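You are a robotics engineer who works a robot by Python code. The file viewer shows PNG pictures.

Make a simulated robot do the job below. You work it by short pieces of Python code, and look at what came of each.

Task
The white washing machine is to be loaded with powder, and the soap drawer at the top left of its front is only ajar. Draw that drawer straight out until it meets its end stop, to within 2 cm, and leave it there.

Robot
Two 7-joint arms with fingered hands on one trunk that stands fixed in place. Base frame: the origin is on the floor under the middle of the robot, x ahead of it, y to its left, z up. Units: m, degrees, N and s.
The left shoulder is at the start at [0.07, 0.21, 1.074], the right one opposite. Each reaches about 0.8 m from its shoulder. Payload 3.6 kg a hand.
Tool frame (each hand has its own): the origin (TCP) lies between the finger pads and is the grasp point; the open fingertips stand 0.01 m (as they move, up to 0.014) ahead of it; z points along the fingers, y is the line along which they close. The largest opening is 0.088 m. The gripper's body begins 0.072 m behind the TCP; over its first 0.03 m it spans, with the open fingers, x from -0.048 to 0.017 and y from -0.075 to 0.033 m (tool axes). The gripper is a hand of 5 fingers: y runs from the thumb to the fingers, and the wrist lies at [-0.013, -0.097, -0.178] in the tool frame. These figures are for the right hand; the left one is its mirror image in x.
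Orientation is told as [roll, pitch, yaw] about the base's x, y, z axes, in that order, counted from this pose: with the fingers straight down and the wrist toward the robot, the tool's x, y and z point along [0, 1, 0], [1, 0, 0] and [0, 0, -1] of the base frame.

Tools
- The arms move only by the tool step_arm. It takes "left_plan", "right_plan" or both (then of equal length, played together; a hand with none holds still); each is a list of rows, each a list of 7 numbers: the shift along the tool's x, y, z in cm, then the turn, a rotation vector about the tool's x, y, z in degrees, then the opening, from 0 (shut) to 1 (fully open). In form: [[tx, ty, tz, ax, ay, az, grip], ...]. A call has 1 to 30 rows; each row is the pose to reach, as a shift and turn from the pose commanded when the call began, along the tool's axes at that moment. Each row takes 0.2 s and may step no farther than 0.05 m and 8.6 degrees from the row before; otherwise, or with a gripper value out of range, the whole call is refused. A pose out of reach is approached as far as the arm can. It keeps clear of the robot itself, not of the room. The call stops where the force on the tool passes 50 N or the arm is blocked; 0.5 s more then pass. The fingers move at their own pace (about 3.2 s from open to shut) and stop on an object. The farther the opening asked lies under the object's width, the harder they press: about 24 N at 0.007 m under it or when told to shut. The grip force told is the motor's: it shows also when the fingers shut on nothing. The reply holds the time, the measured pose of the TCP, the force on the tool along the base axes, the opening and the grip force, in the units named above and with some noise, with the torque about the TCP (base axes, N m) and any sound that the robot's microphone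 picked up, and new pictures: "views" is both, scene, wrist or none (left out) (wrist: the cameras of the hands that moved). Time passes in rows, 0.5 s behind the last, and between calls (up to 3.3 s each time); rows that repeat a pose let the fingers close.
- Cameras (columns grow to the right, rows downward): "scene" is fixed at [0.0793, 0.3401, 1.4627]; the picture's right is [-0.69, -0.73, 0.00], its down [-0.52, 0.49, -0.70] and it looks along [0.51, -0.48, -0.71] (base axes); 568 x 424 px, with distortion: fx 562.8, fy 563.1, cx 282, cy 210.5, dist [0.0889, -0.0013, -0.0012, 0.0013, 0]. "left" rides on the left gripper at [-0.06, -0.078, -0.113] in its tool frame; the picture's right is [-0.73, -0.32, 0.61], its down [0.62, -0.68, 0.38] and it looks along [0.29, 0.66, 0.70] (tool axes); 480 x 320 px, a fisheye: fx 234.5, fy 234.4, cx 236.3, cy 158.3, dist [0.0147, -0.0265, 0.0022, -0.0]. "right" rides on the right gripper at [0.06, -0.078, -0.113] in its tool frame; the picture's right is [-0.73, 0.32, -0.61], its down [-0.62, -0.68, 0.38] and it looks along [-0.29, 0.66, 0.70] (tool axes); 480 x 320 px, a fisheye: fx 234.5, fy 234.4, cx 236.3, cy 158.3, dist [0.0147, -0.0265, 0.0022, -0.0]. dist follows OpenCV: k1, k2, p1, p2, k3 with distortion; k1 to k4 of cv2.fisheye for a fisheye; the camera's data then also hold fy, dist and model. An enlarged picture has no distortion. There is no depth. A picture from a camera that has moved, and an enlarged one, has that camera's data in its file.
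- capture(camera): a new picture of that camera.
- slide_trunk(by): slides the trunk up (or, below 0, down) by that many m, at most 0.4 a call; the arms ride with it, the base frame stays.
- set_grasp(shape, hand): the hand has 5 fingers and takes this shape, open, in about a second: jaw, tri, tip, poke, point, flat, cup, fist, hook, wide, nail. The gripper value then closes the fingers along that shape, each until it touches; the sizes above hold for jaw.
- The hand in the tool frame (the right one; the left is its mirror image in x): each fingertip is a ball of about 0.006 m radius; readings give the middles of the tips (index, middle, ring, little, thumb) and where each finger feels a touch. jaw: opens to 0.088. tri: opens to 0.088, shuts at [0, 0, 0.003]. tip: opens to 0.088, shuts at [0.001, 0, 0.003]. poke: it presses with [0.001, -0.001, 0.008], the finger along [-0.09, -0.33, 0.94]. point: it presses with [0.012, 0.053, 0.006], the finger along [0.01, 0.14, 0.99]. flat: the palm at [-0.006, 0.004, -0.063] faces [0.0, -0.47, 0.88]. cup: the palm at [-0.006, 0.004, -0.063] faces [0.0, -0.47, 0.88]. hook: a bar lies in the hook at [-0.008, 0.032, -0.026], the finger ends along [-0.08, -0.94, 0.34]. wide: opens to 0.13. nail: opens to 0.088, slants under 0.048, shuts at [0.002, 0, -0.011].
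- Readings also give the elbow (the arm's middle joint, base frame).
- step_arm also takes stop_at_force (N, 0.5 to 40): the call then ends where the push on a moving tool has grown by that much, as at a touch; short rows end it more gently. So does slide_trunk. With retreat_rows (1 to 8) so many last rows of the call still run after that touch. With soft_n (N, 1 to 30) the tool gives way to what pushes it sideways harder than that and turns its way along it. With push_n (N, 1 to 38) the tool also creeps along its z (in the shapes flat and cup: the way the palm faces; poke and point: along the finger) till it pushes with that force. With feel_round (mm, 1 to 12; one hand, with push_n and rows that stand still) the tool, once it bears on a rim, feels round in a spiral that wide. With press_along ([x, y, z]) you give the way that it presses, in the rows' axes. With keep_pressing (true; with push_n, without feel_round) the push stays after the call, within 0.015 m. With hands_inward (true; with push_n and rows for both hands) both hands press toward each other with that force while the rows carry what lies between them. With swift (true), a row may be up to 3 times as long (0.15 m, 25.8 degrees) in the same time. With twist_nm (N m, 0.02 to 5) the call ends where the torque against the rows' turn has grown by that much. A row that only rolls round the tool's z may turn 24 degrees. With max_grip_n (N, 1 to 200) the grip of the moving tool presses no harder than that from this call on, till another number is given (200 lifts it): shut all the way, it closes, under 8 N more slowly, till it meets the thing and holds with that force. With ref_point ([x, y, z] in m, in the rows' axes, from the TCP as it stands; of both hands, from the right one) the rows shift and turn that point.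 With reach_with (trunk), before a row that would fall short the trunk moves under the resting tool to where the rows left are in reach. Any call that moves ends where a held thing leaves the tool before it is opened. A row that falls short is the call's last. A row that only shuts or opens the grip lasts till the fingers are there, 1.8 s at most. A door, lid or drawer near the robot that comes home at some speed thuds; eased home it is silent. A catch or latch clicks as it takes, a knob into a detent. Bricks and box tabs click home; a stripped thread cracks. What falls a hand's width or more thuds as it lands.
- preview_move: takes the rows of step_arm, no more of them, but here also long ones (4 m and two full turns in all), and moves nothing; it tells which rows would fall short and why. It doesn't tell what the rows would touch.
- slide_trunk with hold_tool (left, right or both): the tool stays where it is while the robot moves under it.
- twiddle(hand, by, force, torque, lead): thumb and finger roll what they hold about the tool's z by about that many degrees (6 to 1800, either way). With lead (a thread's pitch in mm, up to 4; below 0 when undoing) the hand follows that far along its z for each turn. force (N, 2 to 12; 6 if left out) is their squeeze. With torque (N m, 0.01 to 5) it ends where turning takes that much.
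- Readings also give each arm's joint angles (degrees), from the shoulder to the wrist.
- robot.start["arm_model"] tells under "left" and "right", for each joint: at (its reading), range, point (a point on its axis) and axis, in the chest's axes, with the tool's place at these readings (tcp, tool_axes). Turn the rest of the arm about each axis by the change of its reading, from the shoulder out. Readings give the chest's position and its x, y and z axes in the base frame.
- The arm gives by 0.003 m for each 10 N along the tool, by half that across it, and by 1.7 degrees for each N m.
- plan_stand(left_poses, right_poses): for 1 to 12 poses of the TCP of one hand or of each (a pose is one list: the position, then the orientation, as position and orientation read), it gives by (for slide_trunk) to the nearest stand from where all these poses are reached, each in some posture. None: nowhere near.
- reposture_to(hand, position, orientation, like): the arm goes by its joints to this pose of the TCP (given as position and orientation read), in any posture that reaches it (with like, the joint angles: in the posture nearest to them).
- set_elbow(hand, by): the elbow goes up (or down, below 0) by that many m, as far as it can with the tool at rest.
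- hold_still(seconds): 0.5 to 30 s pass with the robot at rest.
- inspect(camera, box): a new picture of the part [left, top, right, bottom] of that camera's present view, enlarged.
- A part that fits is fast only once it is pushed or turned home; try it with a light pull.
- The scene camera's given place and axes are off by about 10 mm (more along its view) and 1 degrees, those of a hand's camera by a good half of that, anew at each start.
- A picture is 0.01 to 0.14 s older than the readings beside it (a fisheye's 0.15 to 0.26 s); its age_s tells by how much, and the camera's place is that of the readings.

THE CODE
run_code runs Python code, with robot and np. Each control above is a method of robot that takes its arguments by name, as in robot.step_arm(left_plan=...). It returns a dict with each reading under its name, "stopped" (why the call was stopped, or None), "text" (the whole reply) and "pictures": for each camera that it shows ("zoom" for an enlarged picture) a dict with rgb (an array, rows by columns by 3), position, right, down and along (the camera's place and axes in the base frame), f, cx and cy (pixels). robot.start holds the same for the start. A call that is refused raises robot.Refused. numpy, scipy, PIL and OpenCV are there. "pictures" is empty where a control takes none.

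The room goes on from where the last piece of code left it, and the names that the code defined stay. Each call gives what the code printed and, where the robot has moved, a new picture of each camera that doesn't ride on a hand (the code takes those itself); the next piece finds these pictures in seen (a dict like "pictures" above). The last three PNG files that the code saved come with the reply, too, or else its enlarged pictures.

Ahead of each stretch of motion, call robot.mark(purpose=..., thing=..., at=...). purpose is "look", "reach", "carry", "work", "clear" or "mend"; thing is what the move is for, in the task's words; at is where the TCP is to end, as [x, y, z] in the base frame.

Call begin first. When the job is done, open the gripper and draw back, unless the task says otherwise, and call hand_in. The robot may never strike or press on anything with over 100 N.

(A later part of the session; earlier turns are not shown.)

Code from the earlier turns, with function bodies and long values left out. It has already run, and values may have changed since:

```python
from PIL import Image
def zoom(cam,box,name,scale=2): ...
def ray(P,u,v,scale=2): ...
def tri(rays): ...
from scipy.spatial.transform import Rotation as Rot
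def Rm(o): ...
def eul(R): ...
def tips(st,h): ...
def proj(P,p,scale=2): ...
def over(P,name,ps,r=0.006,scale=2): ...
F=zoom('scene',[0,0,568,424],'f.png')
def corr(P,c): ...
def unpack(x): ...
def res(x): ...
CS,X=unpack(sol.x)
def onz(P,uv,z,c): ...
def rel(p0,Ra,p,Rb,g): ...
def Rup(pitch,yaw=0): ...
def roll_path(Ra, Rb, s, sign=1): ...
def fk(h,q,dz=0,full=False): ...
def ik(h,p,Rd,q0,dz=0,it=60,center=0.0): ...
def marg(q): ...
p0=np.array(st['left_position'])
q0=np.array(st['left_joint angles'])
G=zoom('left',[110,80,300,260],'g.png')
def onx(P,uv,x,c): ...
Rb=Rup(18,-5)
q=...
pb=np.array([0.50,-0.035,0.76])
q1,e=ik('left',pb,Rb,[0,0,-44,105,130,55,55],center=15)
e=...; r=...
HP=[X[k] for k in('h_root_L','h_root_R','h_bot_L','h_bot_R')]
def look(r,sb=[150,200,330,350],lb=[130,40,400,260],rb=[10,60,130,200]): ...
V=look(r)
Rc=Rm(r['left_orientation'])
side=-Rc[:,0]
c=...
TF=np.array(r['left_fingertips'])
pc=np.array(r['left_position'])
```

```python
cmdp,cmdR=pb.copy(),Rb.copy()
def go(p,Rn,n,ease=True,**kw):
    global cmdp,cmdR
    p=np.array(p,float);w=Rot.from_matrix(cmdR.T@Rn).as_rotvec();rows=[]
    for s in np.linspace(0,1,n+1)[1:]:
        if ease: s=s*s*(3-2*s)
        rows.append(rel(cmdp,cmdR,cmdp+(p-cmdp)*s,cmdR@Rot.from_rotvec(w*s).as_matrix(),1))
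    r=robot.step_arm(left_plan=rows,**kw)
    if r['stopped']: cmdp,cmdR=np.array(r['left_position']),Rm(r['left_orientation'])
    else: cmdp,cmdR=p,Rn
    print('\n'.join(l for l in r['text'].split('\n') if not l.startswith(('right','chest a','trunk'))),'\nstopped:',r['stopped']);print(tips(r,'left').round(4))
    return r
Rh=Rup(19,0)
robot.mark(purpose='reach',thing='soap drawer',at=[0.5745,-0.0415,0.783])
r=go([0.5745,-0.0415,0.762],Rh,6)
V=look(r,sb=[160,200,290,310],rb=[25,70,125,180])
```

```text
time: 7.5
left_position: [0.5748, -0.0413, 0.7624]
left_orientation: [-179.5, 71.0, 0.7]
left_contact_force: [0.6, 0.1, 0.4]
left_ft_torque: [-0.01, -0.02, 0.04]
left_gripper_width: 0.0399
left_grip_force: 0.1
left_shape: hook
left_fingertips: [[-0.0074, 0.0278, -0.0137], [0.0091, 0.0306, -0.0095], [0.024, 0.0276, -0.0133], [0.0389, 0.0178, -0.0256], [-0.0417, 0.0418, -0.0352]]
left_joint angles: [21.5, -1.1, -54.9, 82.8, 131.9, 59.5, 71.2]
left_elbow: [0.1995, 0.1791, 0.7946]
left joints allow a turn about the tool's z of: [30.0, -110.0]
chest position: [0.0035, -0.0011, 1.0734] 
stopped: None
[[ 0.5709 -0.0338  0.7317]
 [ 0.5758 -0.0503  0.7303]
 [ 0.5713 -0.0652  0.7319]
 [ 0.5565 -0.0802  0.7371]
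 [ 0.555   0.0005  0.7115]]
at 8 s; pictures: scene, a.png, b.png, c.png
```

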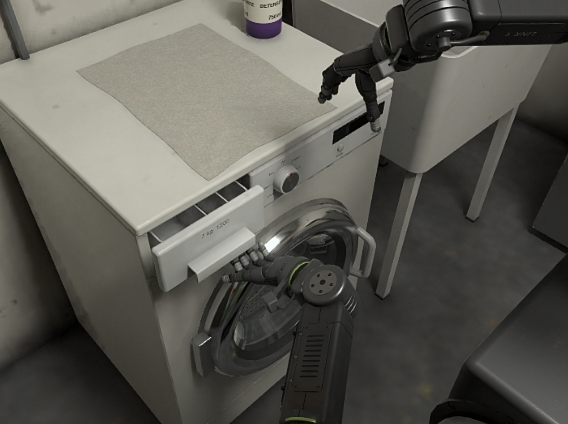

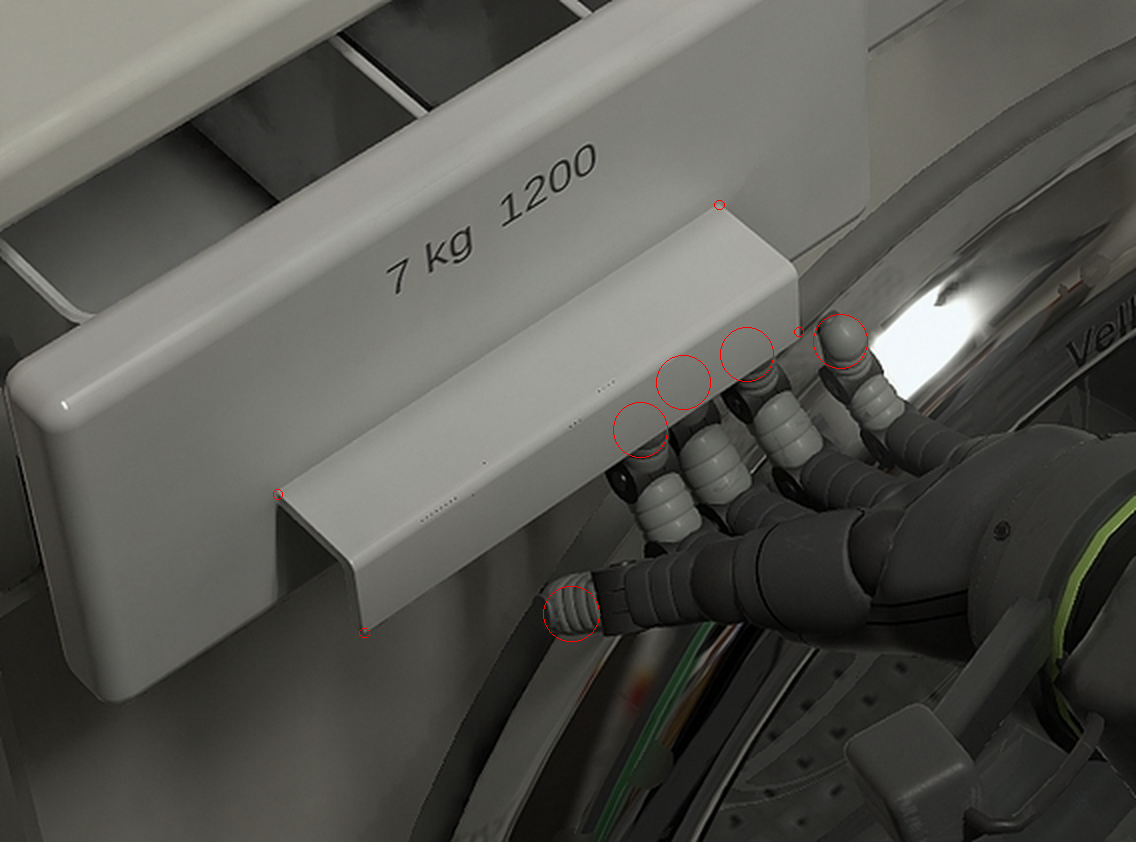

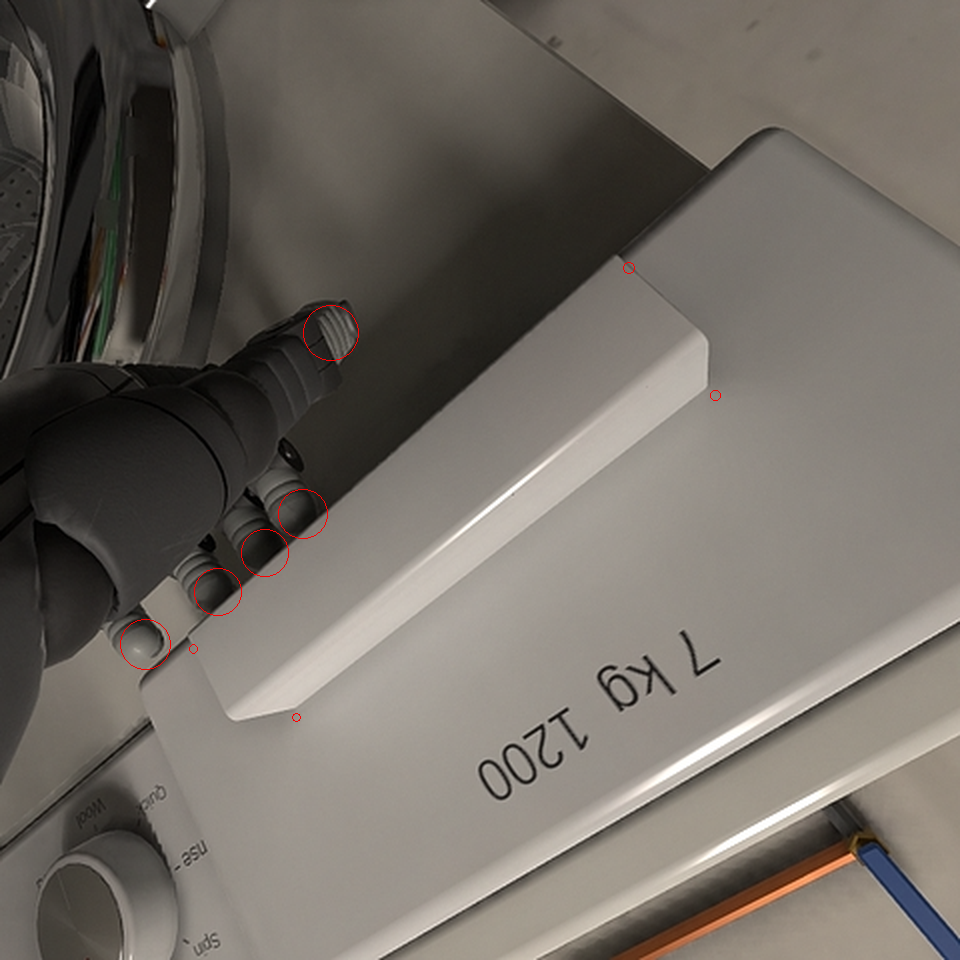

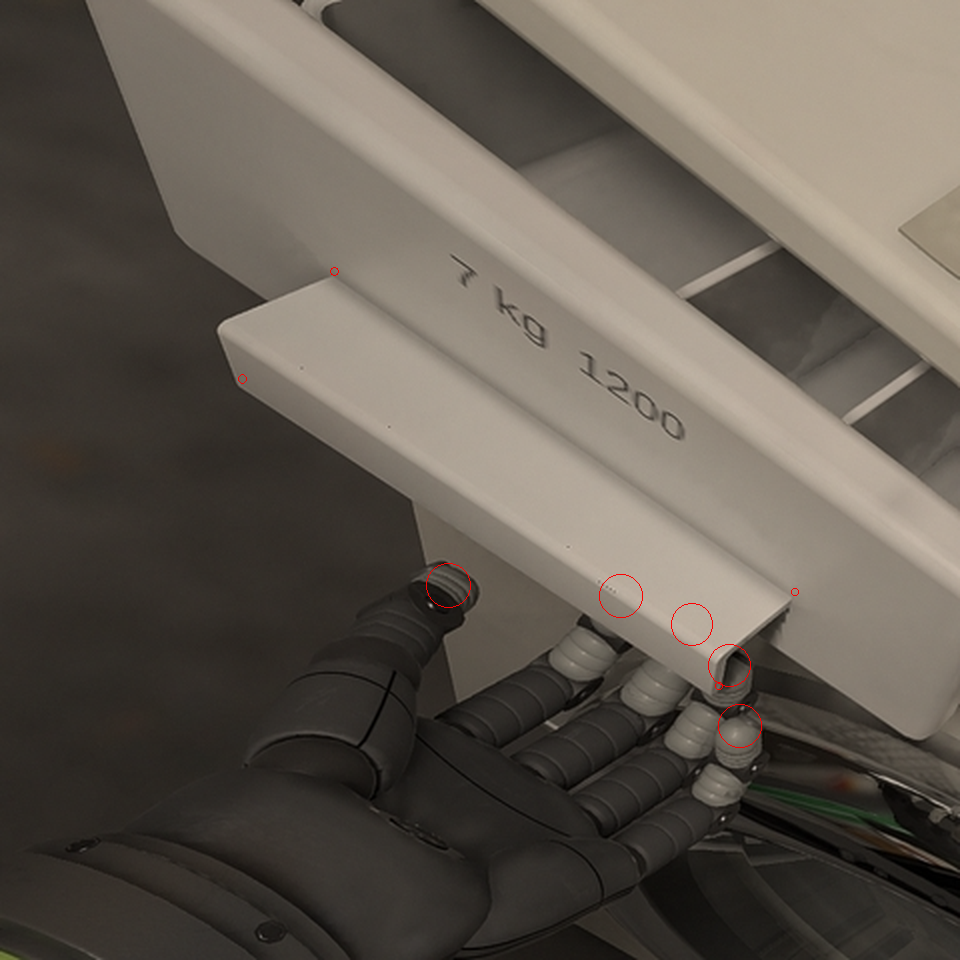

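```python
r=go([0.5735,-0.0415,0.783],Rh,4,ease=False,stop_at_force=4)
V=look(r,sb=[160,200,290,310],rb=[25,70,125,180])
```

```text
time: 8.9
left_position: [0.573, -0.0413, 0.7839]
left_orientation: [-179.5, 71.2, 0.6]
left_contact_force: [-0.4, 0.8, -0.4]
left_ft_torque: [0.02, 0.01, 0.01]
left_gripper_width: 0.0399
left_grip_force: 0.0
left_shape: hook
left_fingertips: [[-0.0074, 0.0278, -0.0137], [0.0091, 0.0306, -0.0095], [0.024, 0.0276, -0.0133], [0.0389, 0.0178, -0.0256], [-0.0417, 0.0418, -0.0352]]
left_joint angles: [21.6, -1.1, -54.0, 86.6, 134.0, 61.5, 67.1]
left_elbow: [0.1976, 0.1796, 0.7947]
left joints allow a turn about the tool's z of: [30.0, -120.0]
chest position: [0.0035, -0.0011, 1.0734] 
stopped: None
[[ 0.569  -0.0338  0.7532]
 [ 0.5739 -0.0503  0.7518]
 [ 0.5694 -0.0652  0.7534]
 [ 0.5546 -0.0802  0.7587]
 [ 0.5531  0.0005  0.7331]]
at 9 s; pictures: scene, a.png, b.png, c.png
```

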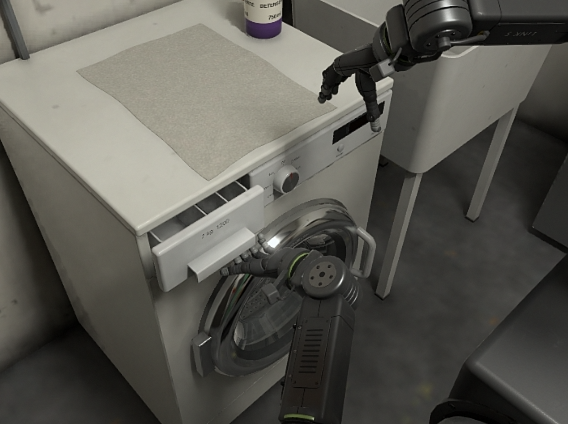

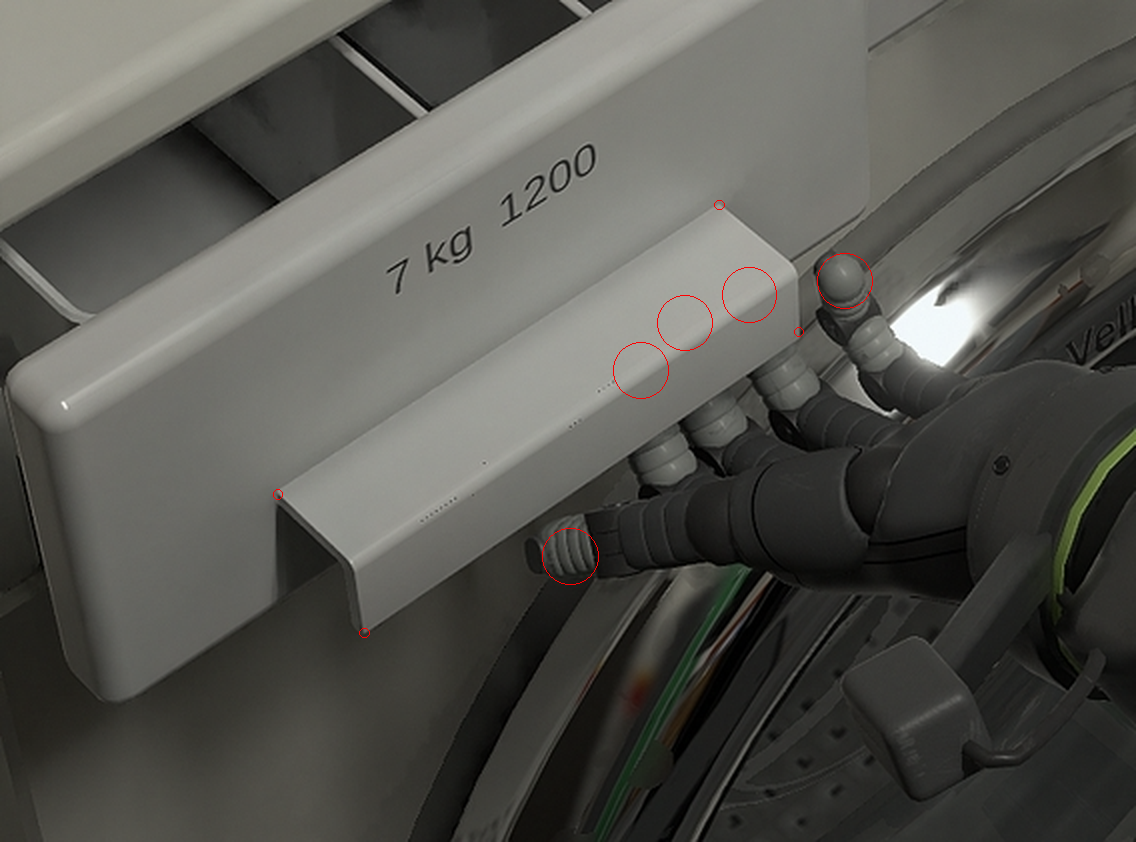

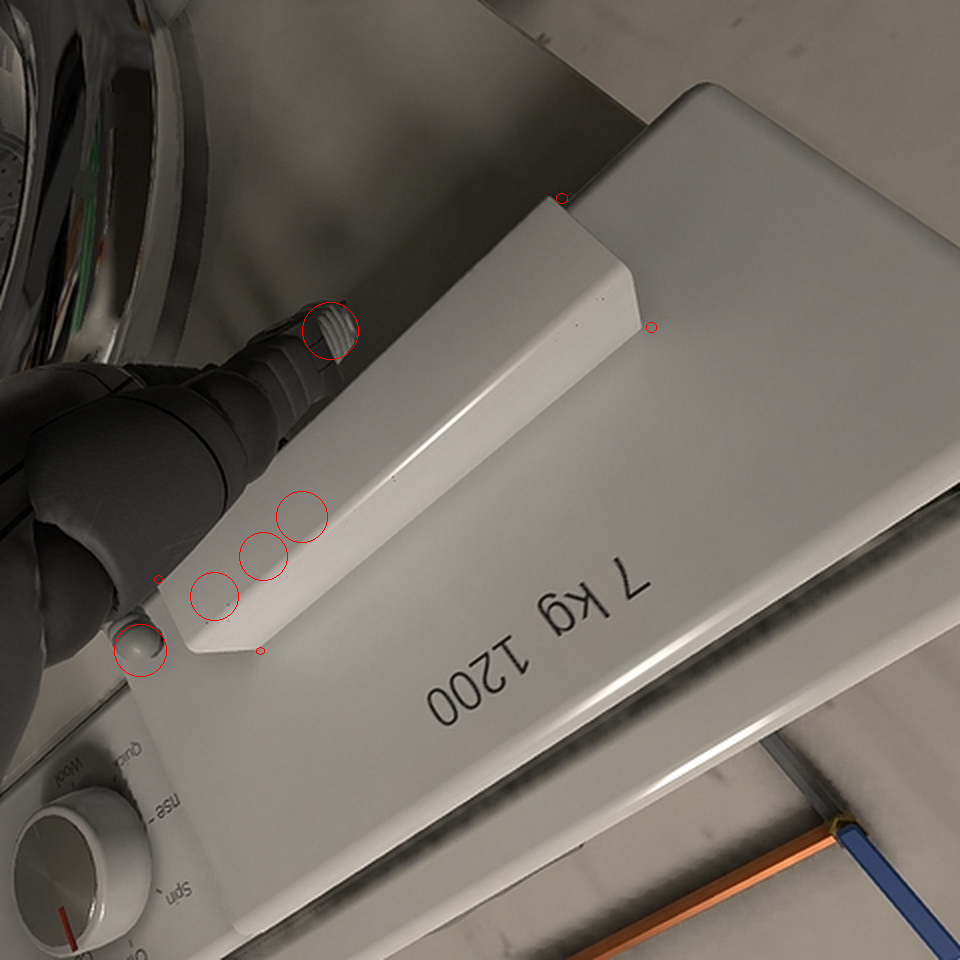

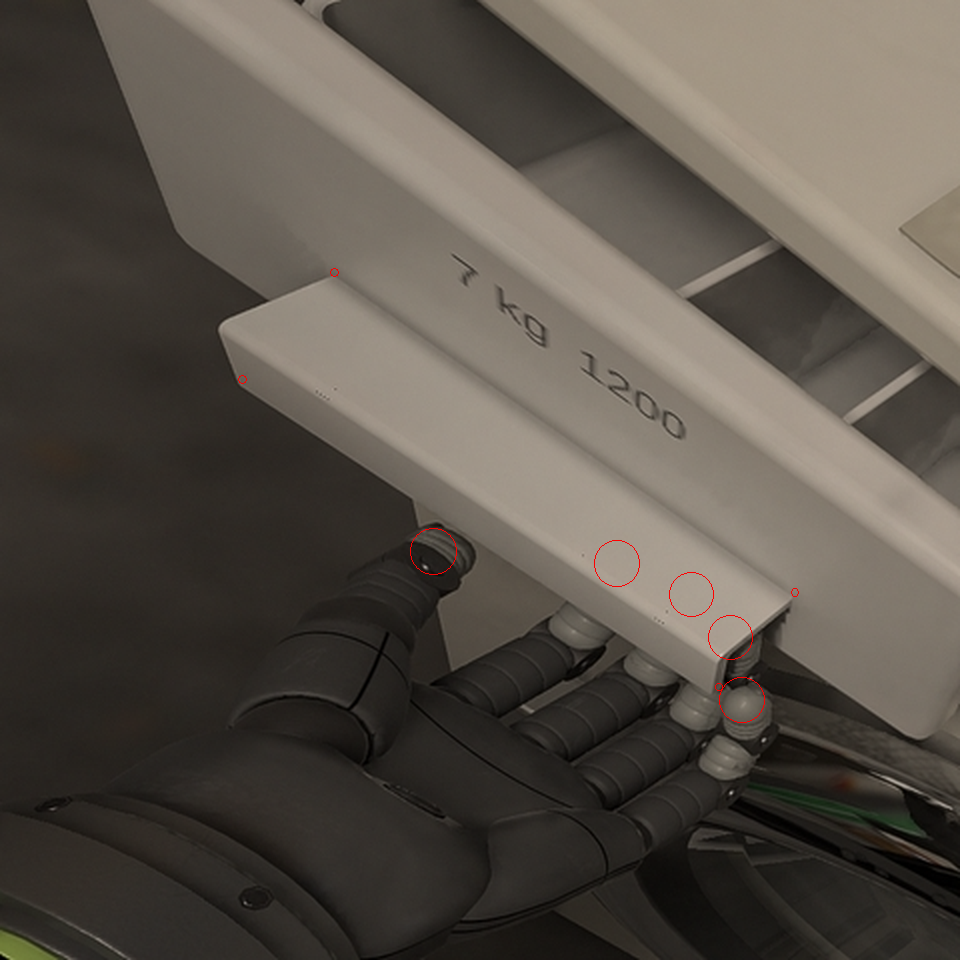

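```python
robot.mark(purpose='work',thing='soap drawer',at=[0.45,-0.041,0.783])
r=go([0.5135,-0.0413,0.783],Rh,12,ease=False,stop_at_force=15)
V=look(r,sb=[140,170,320,330],rb=[10,30,150,200])
```

```text
time: 11.8
left_position: [0.5135, -0.0417, 0.7834]
left_orientation: [-179.4, 71.1, 0.8]
left_contact_force: [1.3, 0.3, -0.4]
left_ft_torque: [-0.01, -0.09, 0.0]
left_gripper_width: 0.0399
left_grip_force: 0.1
left_shape: hook
left_fingertips: [[-0.0074, 0.0278, -0.0137], [0.0091, 0.0306, -0.0095], [0.0241, 0.0264, -0.013], [0.0389, 0.0178, -0.0256], [-0.0417, 0.0418, -0.0352]]
left_touch: [[-0.0086, 0.0321, -0.0214], -, [0.0243, 0.0353, -0.0221], -, -]
left_joint angles: [14.2, 1.5, -57.6, 97.1, 129.5, 66.8, 66.3]
left_elbow: [0.1595, 0.1941, 0.7796]
left joints allow a turn about the tool's z of: [30.0, -120.0]
chest position: [0.0027, -0.001, 1.0726] 
stopped: None
[[ 0.5095 -0.0342  0.7527]
 [ 0.5145 -0.0507  0.7513]
 [ 0.5098 -0.0657  0.7541]
 [ 0.4952 -0.0806  0.7581]
 [ 0.4936  0.0001  0.7326]]
at 12 s; pictures: scene, a.png, b.png, c.png
```

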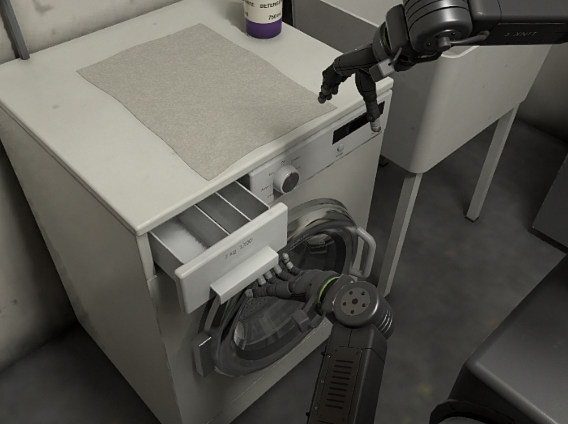

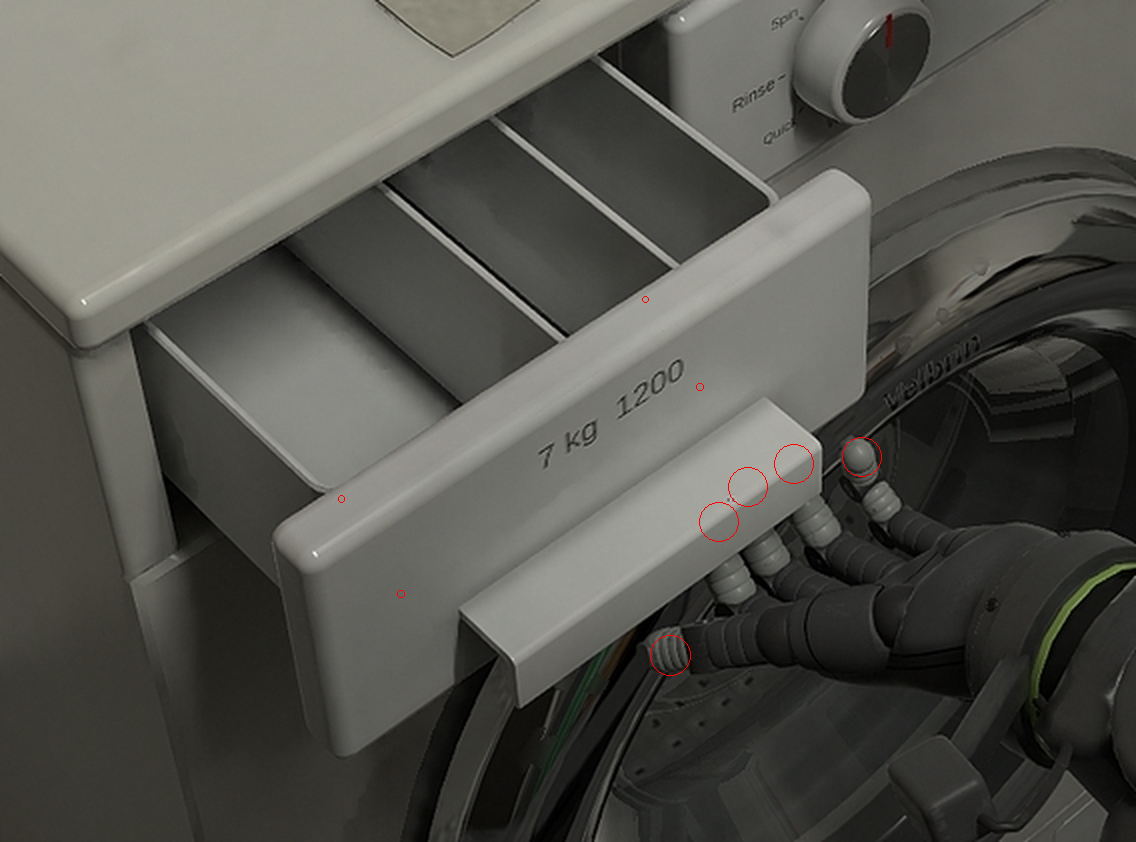

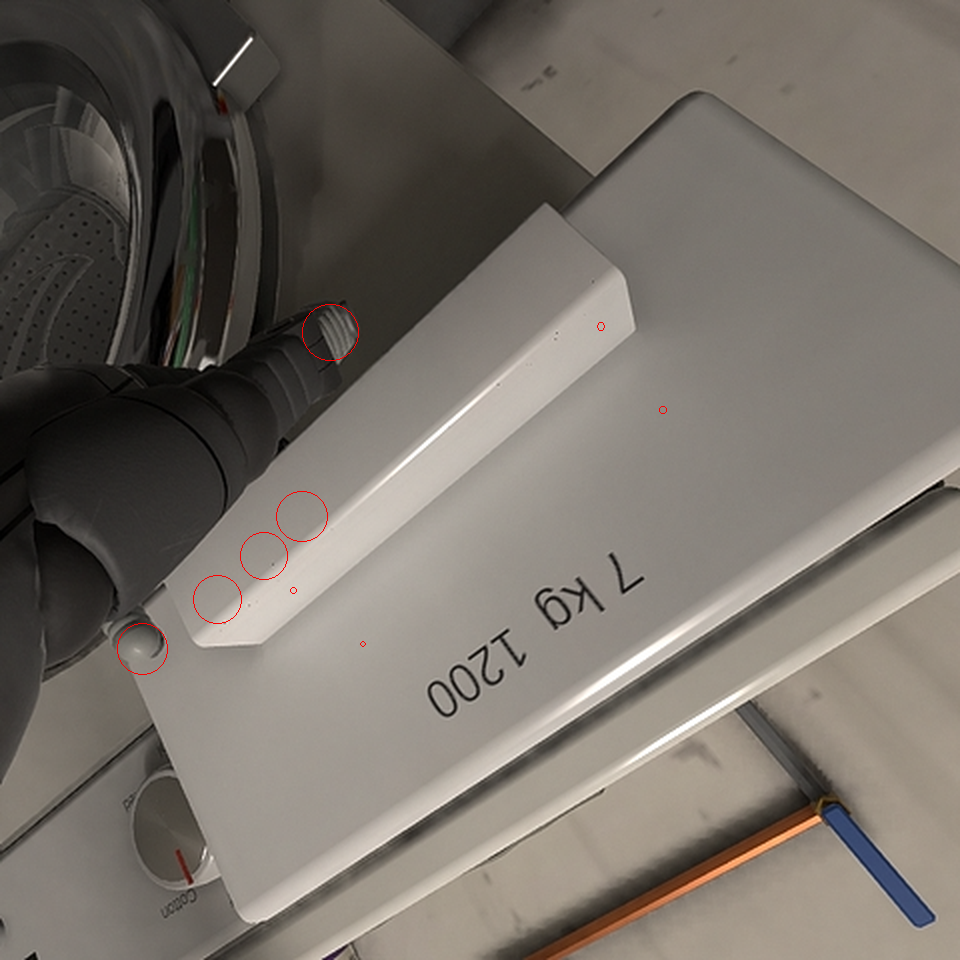

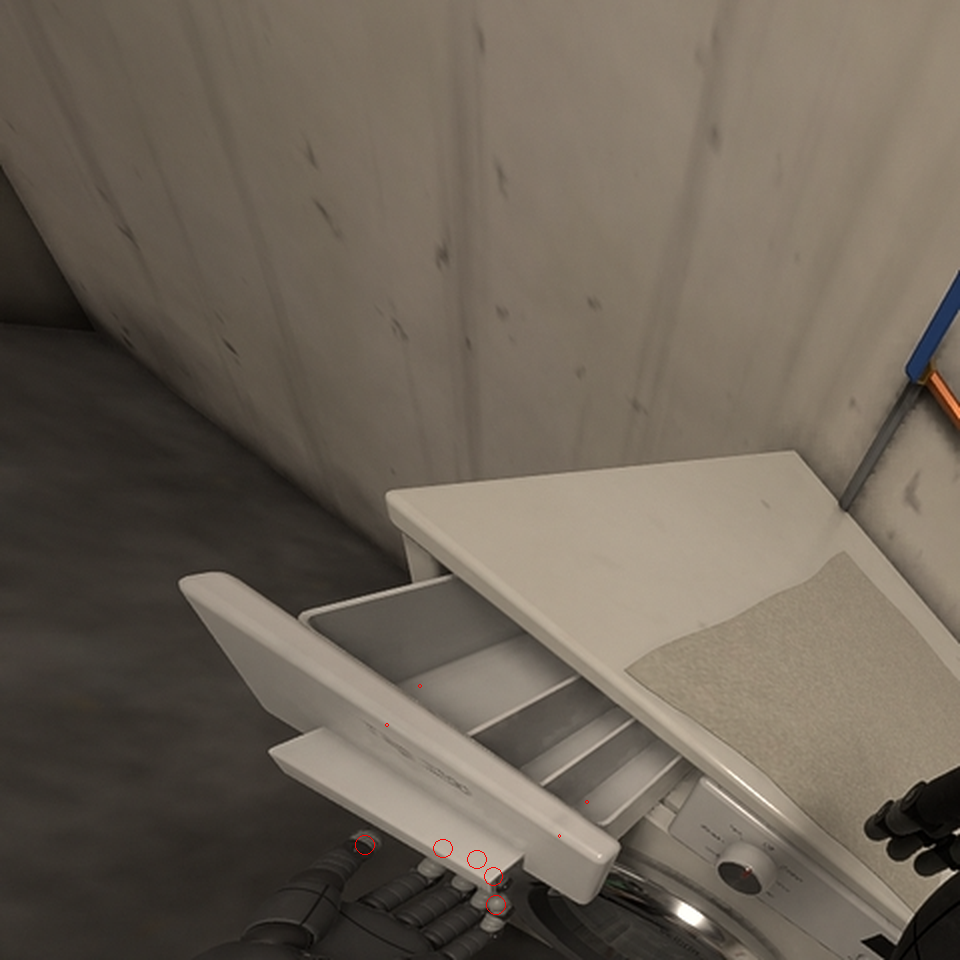

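```python
tgt=[0.4035,-0.0410,0.783]
pv=robot.preview_move(left_plan=[rel(cmdp,cmdR,cmdp+(np.array(tgt)-cmdp)*s,Rh,1) for s in np.linspace(0,1,23)[1:]])['text'];print(pv)
if pv.startswith('every'):
    robot.mark(purpose='work',thing='soap drawer',at=[0.45,-0.041,0.783])
    r=go(tgt,Rh,22,ease=False,stop_at_force=9)
    V=look(r,sb=[140,170,360,360],rb=[10,80,150,230])
```

```text
every row is in reach
left fingertips at the last pose, as now bent (base frame): [[0.399, -0.034, 0.752], [0.405, -0.05, 0.751], [0.4, -0.065, 0.754], [0.385, -0.08, 0.757], [0.384, 0.001, 0.733]]
time: 17.1
left_position: [0.409, -0.0418, 0.7833]
left_orientation: [-179.4, 70.4, 0.8]
left_contact_force: [5.2, -1.1, -2.7]
left_ft_torque: [0.0, -0.22, 0.06]
left_gripper_width: 0.0399
left_grip_force: 0.1
left_shape: hook
left_fingertips: [[-0.0074, 0.0278, -0.0137], [0.0091, 0.0306, -0.0095], [0.024, 0.0273, -0.0132], [0.0389, 0.0178, -0.0256], [-0.0417, 0.0418, -0.0352]]
left_touch: [[-0.0082, 0.0323, -0.0193], -, [0.0241, 0.036, -0.0205], -, -]
left_joint angles: [-3.2, 2.7, -61.3, 109.5, 114.5, 68.6, 64.8]
left_elbow: [0.0681, 0.1979, 0.7664]
left joints allow a turn about the tool's z of: [30.0, -70.0]
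chest position: [0.0036, -0.0023, 1.0738]
stopped in row 22 (left hand): the force on the tool changed by as much as was asked; the commanded pose now lies on the row's line, as far along as the tool got 
stopped: stopped in row 22 (left hand): the force on the tool changed by as much as was asked; the commanded pose now lies on the row's line, as far along as the tool got
[[ 0.4054 -0.0343  0.7525]
 [ 0.4104 -0.0508  0.7513]
 [ 0.4058 -0.0657  0.7531]
 [ 0.391  -0.0807  0.7578]
 [ 0.3897  0.      0.7323]]
at 17 s; pictures: scene, a.png, b.png, c.png
```

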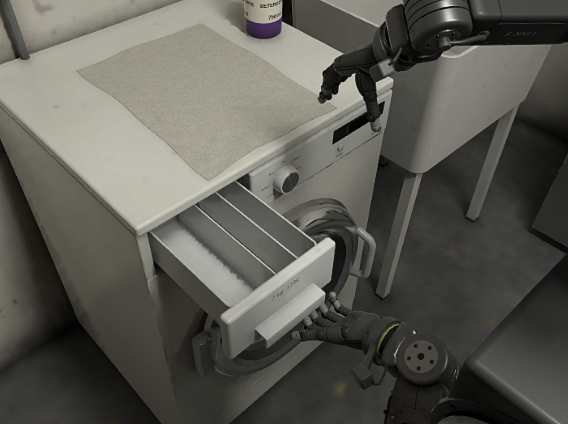

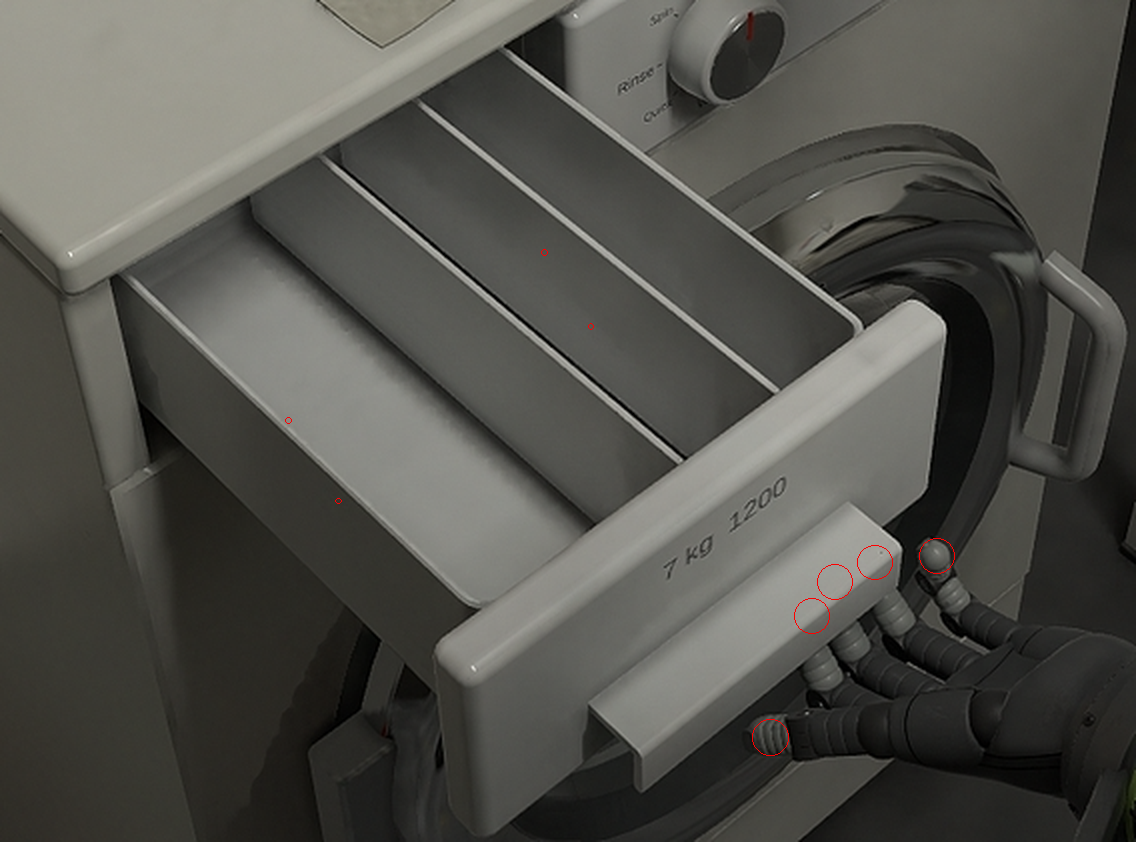

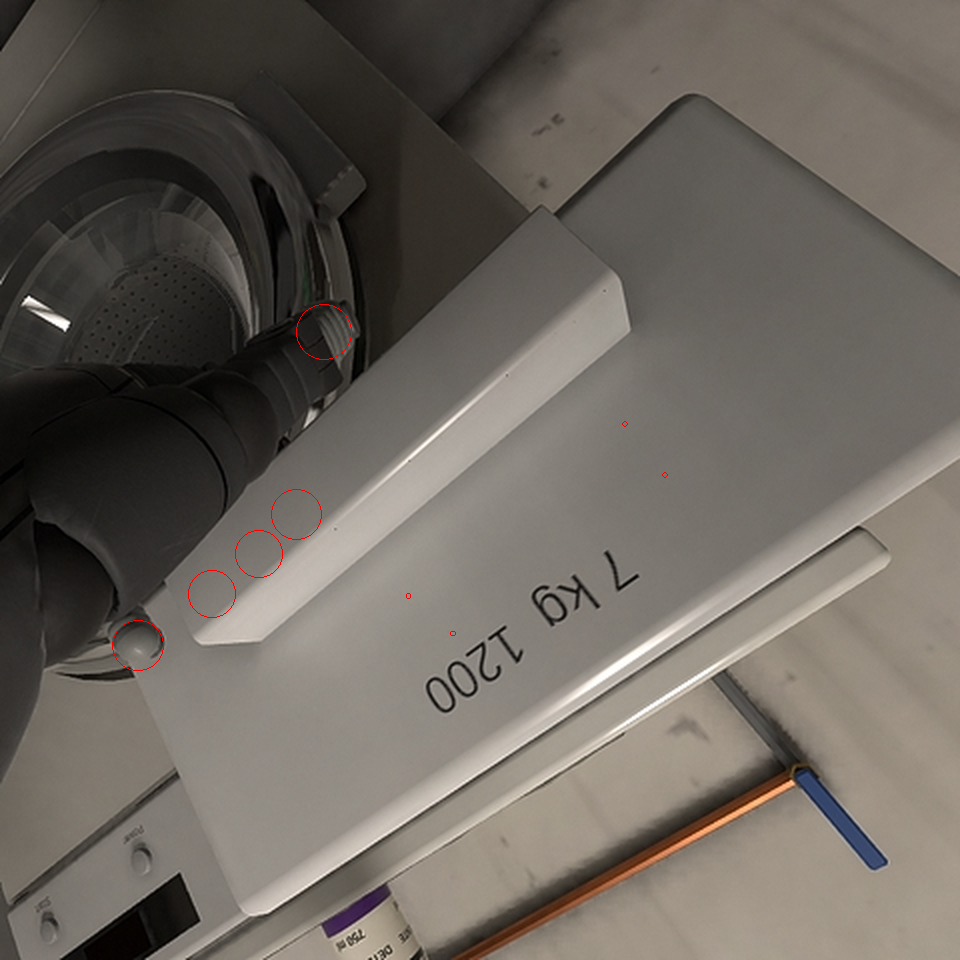

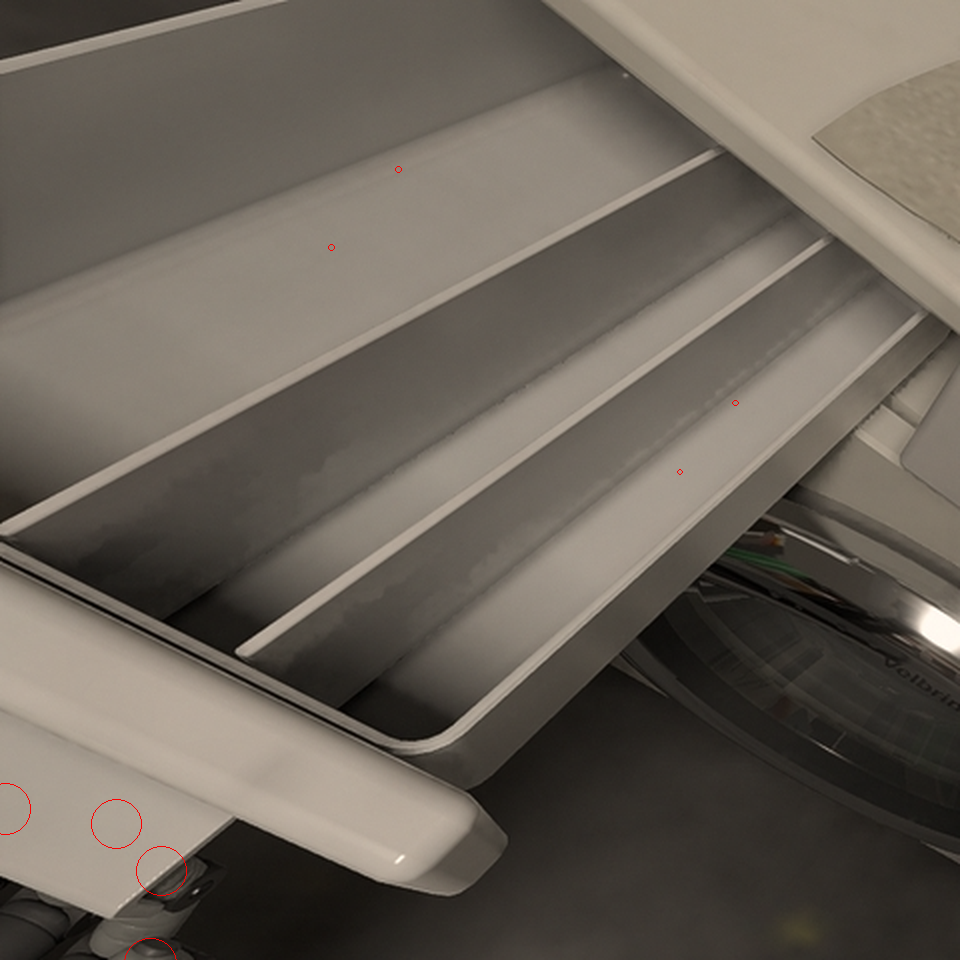

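```python
def on(Q,uv,ax,val):
    o,d=ray(Q,*uv);return o+d*(val-o[ax])/d[ax]
print('handle root',on(V[0],(589,706),2,0.7669),on(V[0],(848,502),2,0.7669))
a,e=tri([ray(V[0],860,328),ray(V[2],430,748)]);print('tray corner',a,e)
d1=on(V[0],(500,310),2,a[2]);print('divider',d1)
print('divider back foot',on(V[0],(254,219),1,d1[1]),on(V[0],(250,200),1,d1[1]))
print('fascia',on(V[0],(572,25),2,0.823))
H=zoom('scene',[140,165,260,275],'h.png')
```

```text
handle root [0.42316246 0.05045889 0.7669    ] [ 0.42347417 -0.06944948  0.7669    ]
tray corner [ 0.44727849 -0.09746569  0.81590782] [0.0008210311262679549, 0.0008210311262678963]
divider [ 0.53836451 -0.01249702  0.81590782]
divider back foot [ 0.69489828 -0.01249702  0.74205984] [ 0.69546705 -0.01249702  0.75241248]
fascia [ 0.62595285 -0.12270279  0.823     ]
h.png (421, 568, 3) {'position': array([0.0793, 0.3401, 1.4627]), 'right': array([-0.6863, -0.7273,  0.    ]), 'down': array([-0.517 ,  0.4879, -0.7034]), 'along': array([ 0.5115, -0.4827, -0.7108]), 'f': 2158.5, 'cx': 597.1, 'cy': 174.1, 'age_s': 0.06}
at 17 s; pictures: h.png
```

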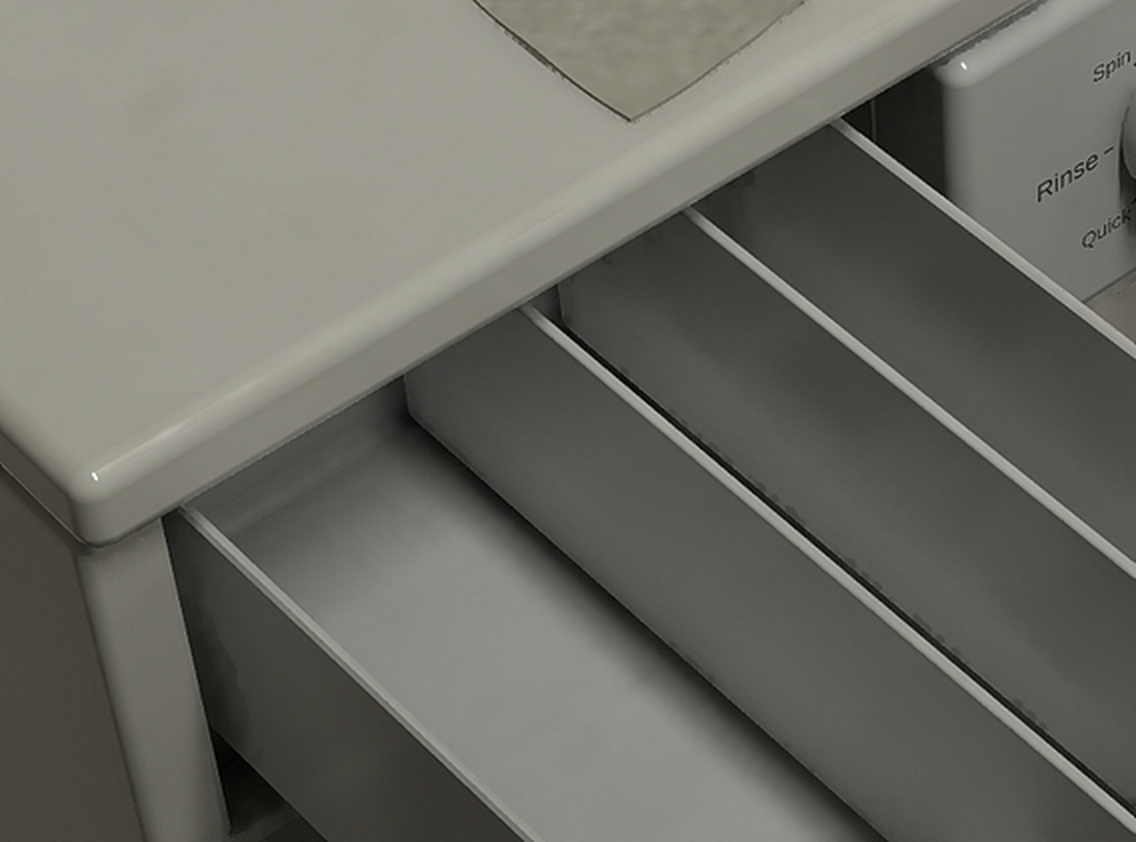

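```python
cmdp=np.array([0.408,-0.041,0.783]);cmdR=Rh
robot.mark(purpose='work',thing='soap drawer',at=[0.407,-0.041,0.783])
r=go([0.400,-0.041,0.783],Rh,5,ease=False,stop_at_force=13)
V=look(r,sb=[140,170,360,360],rb=[10,80,150,230])
```

```text
time: 18.9
left_position: [0.4091, -0.0417, 0.7835]
left_orientation: [-179.0, 69.8, 1.1]
left_contact_force: [9.5, -0.8, -3.5]
left_ft_torque: [0.05, -0.33, 0.03]
left_gripper_width: 0.0397
left_grip_force: 0.2
left_shape: hook
left_fingertips: [[-0.0072, 0.0283, -0.0147], [0.0091, 0.0306, -0.0095], [0.0234, 0.0259, -0.0134], [0.0389, 0.0178, -0.0256], [-0.0417, 0.0418, -0.0352]]
left_touch: [[-0.0074, 0.0299, -0.0193], -, [0.024, 0.0263, -0.0174], -, -]
left_joint angles: [-3.3, 2.7, -61.3, 109.3, 113.7, 68.2, 65.2]
left_elbow: [0.0666, 0.1979, 0.7642]
left joints allow a turn about the tool's z of: [30.0, -70.0]
chest position: [0.0035, -0.0021, 1.0743]
stopped in row 5 (left hand): the force on the tool changed by as much as was asked; the commanded pose now lies on the row's line, as far along as the tool got 
stopped: stopped in row 5 (left hand): the force on the tool changed by as much as was asked; the commanded pose now lies on the row's line, as far along as the tool got
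[[ 0.4051 -0.0343  0.7519]
 [ 0.4108 -0.0506  0.7514]
 [ 0.4055 -0.0649  0.7544]
 [ 0.3913 -0.0805  0.7577]
 [ 0.3904  0.0003  0.7324]]
at 19 s; pictures: scene, a.png, b.png, c.png
```

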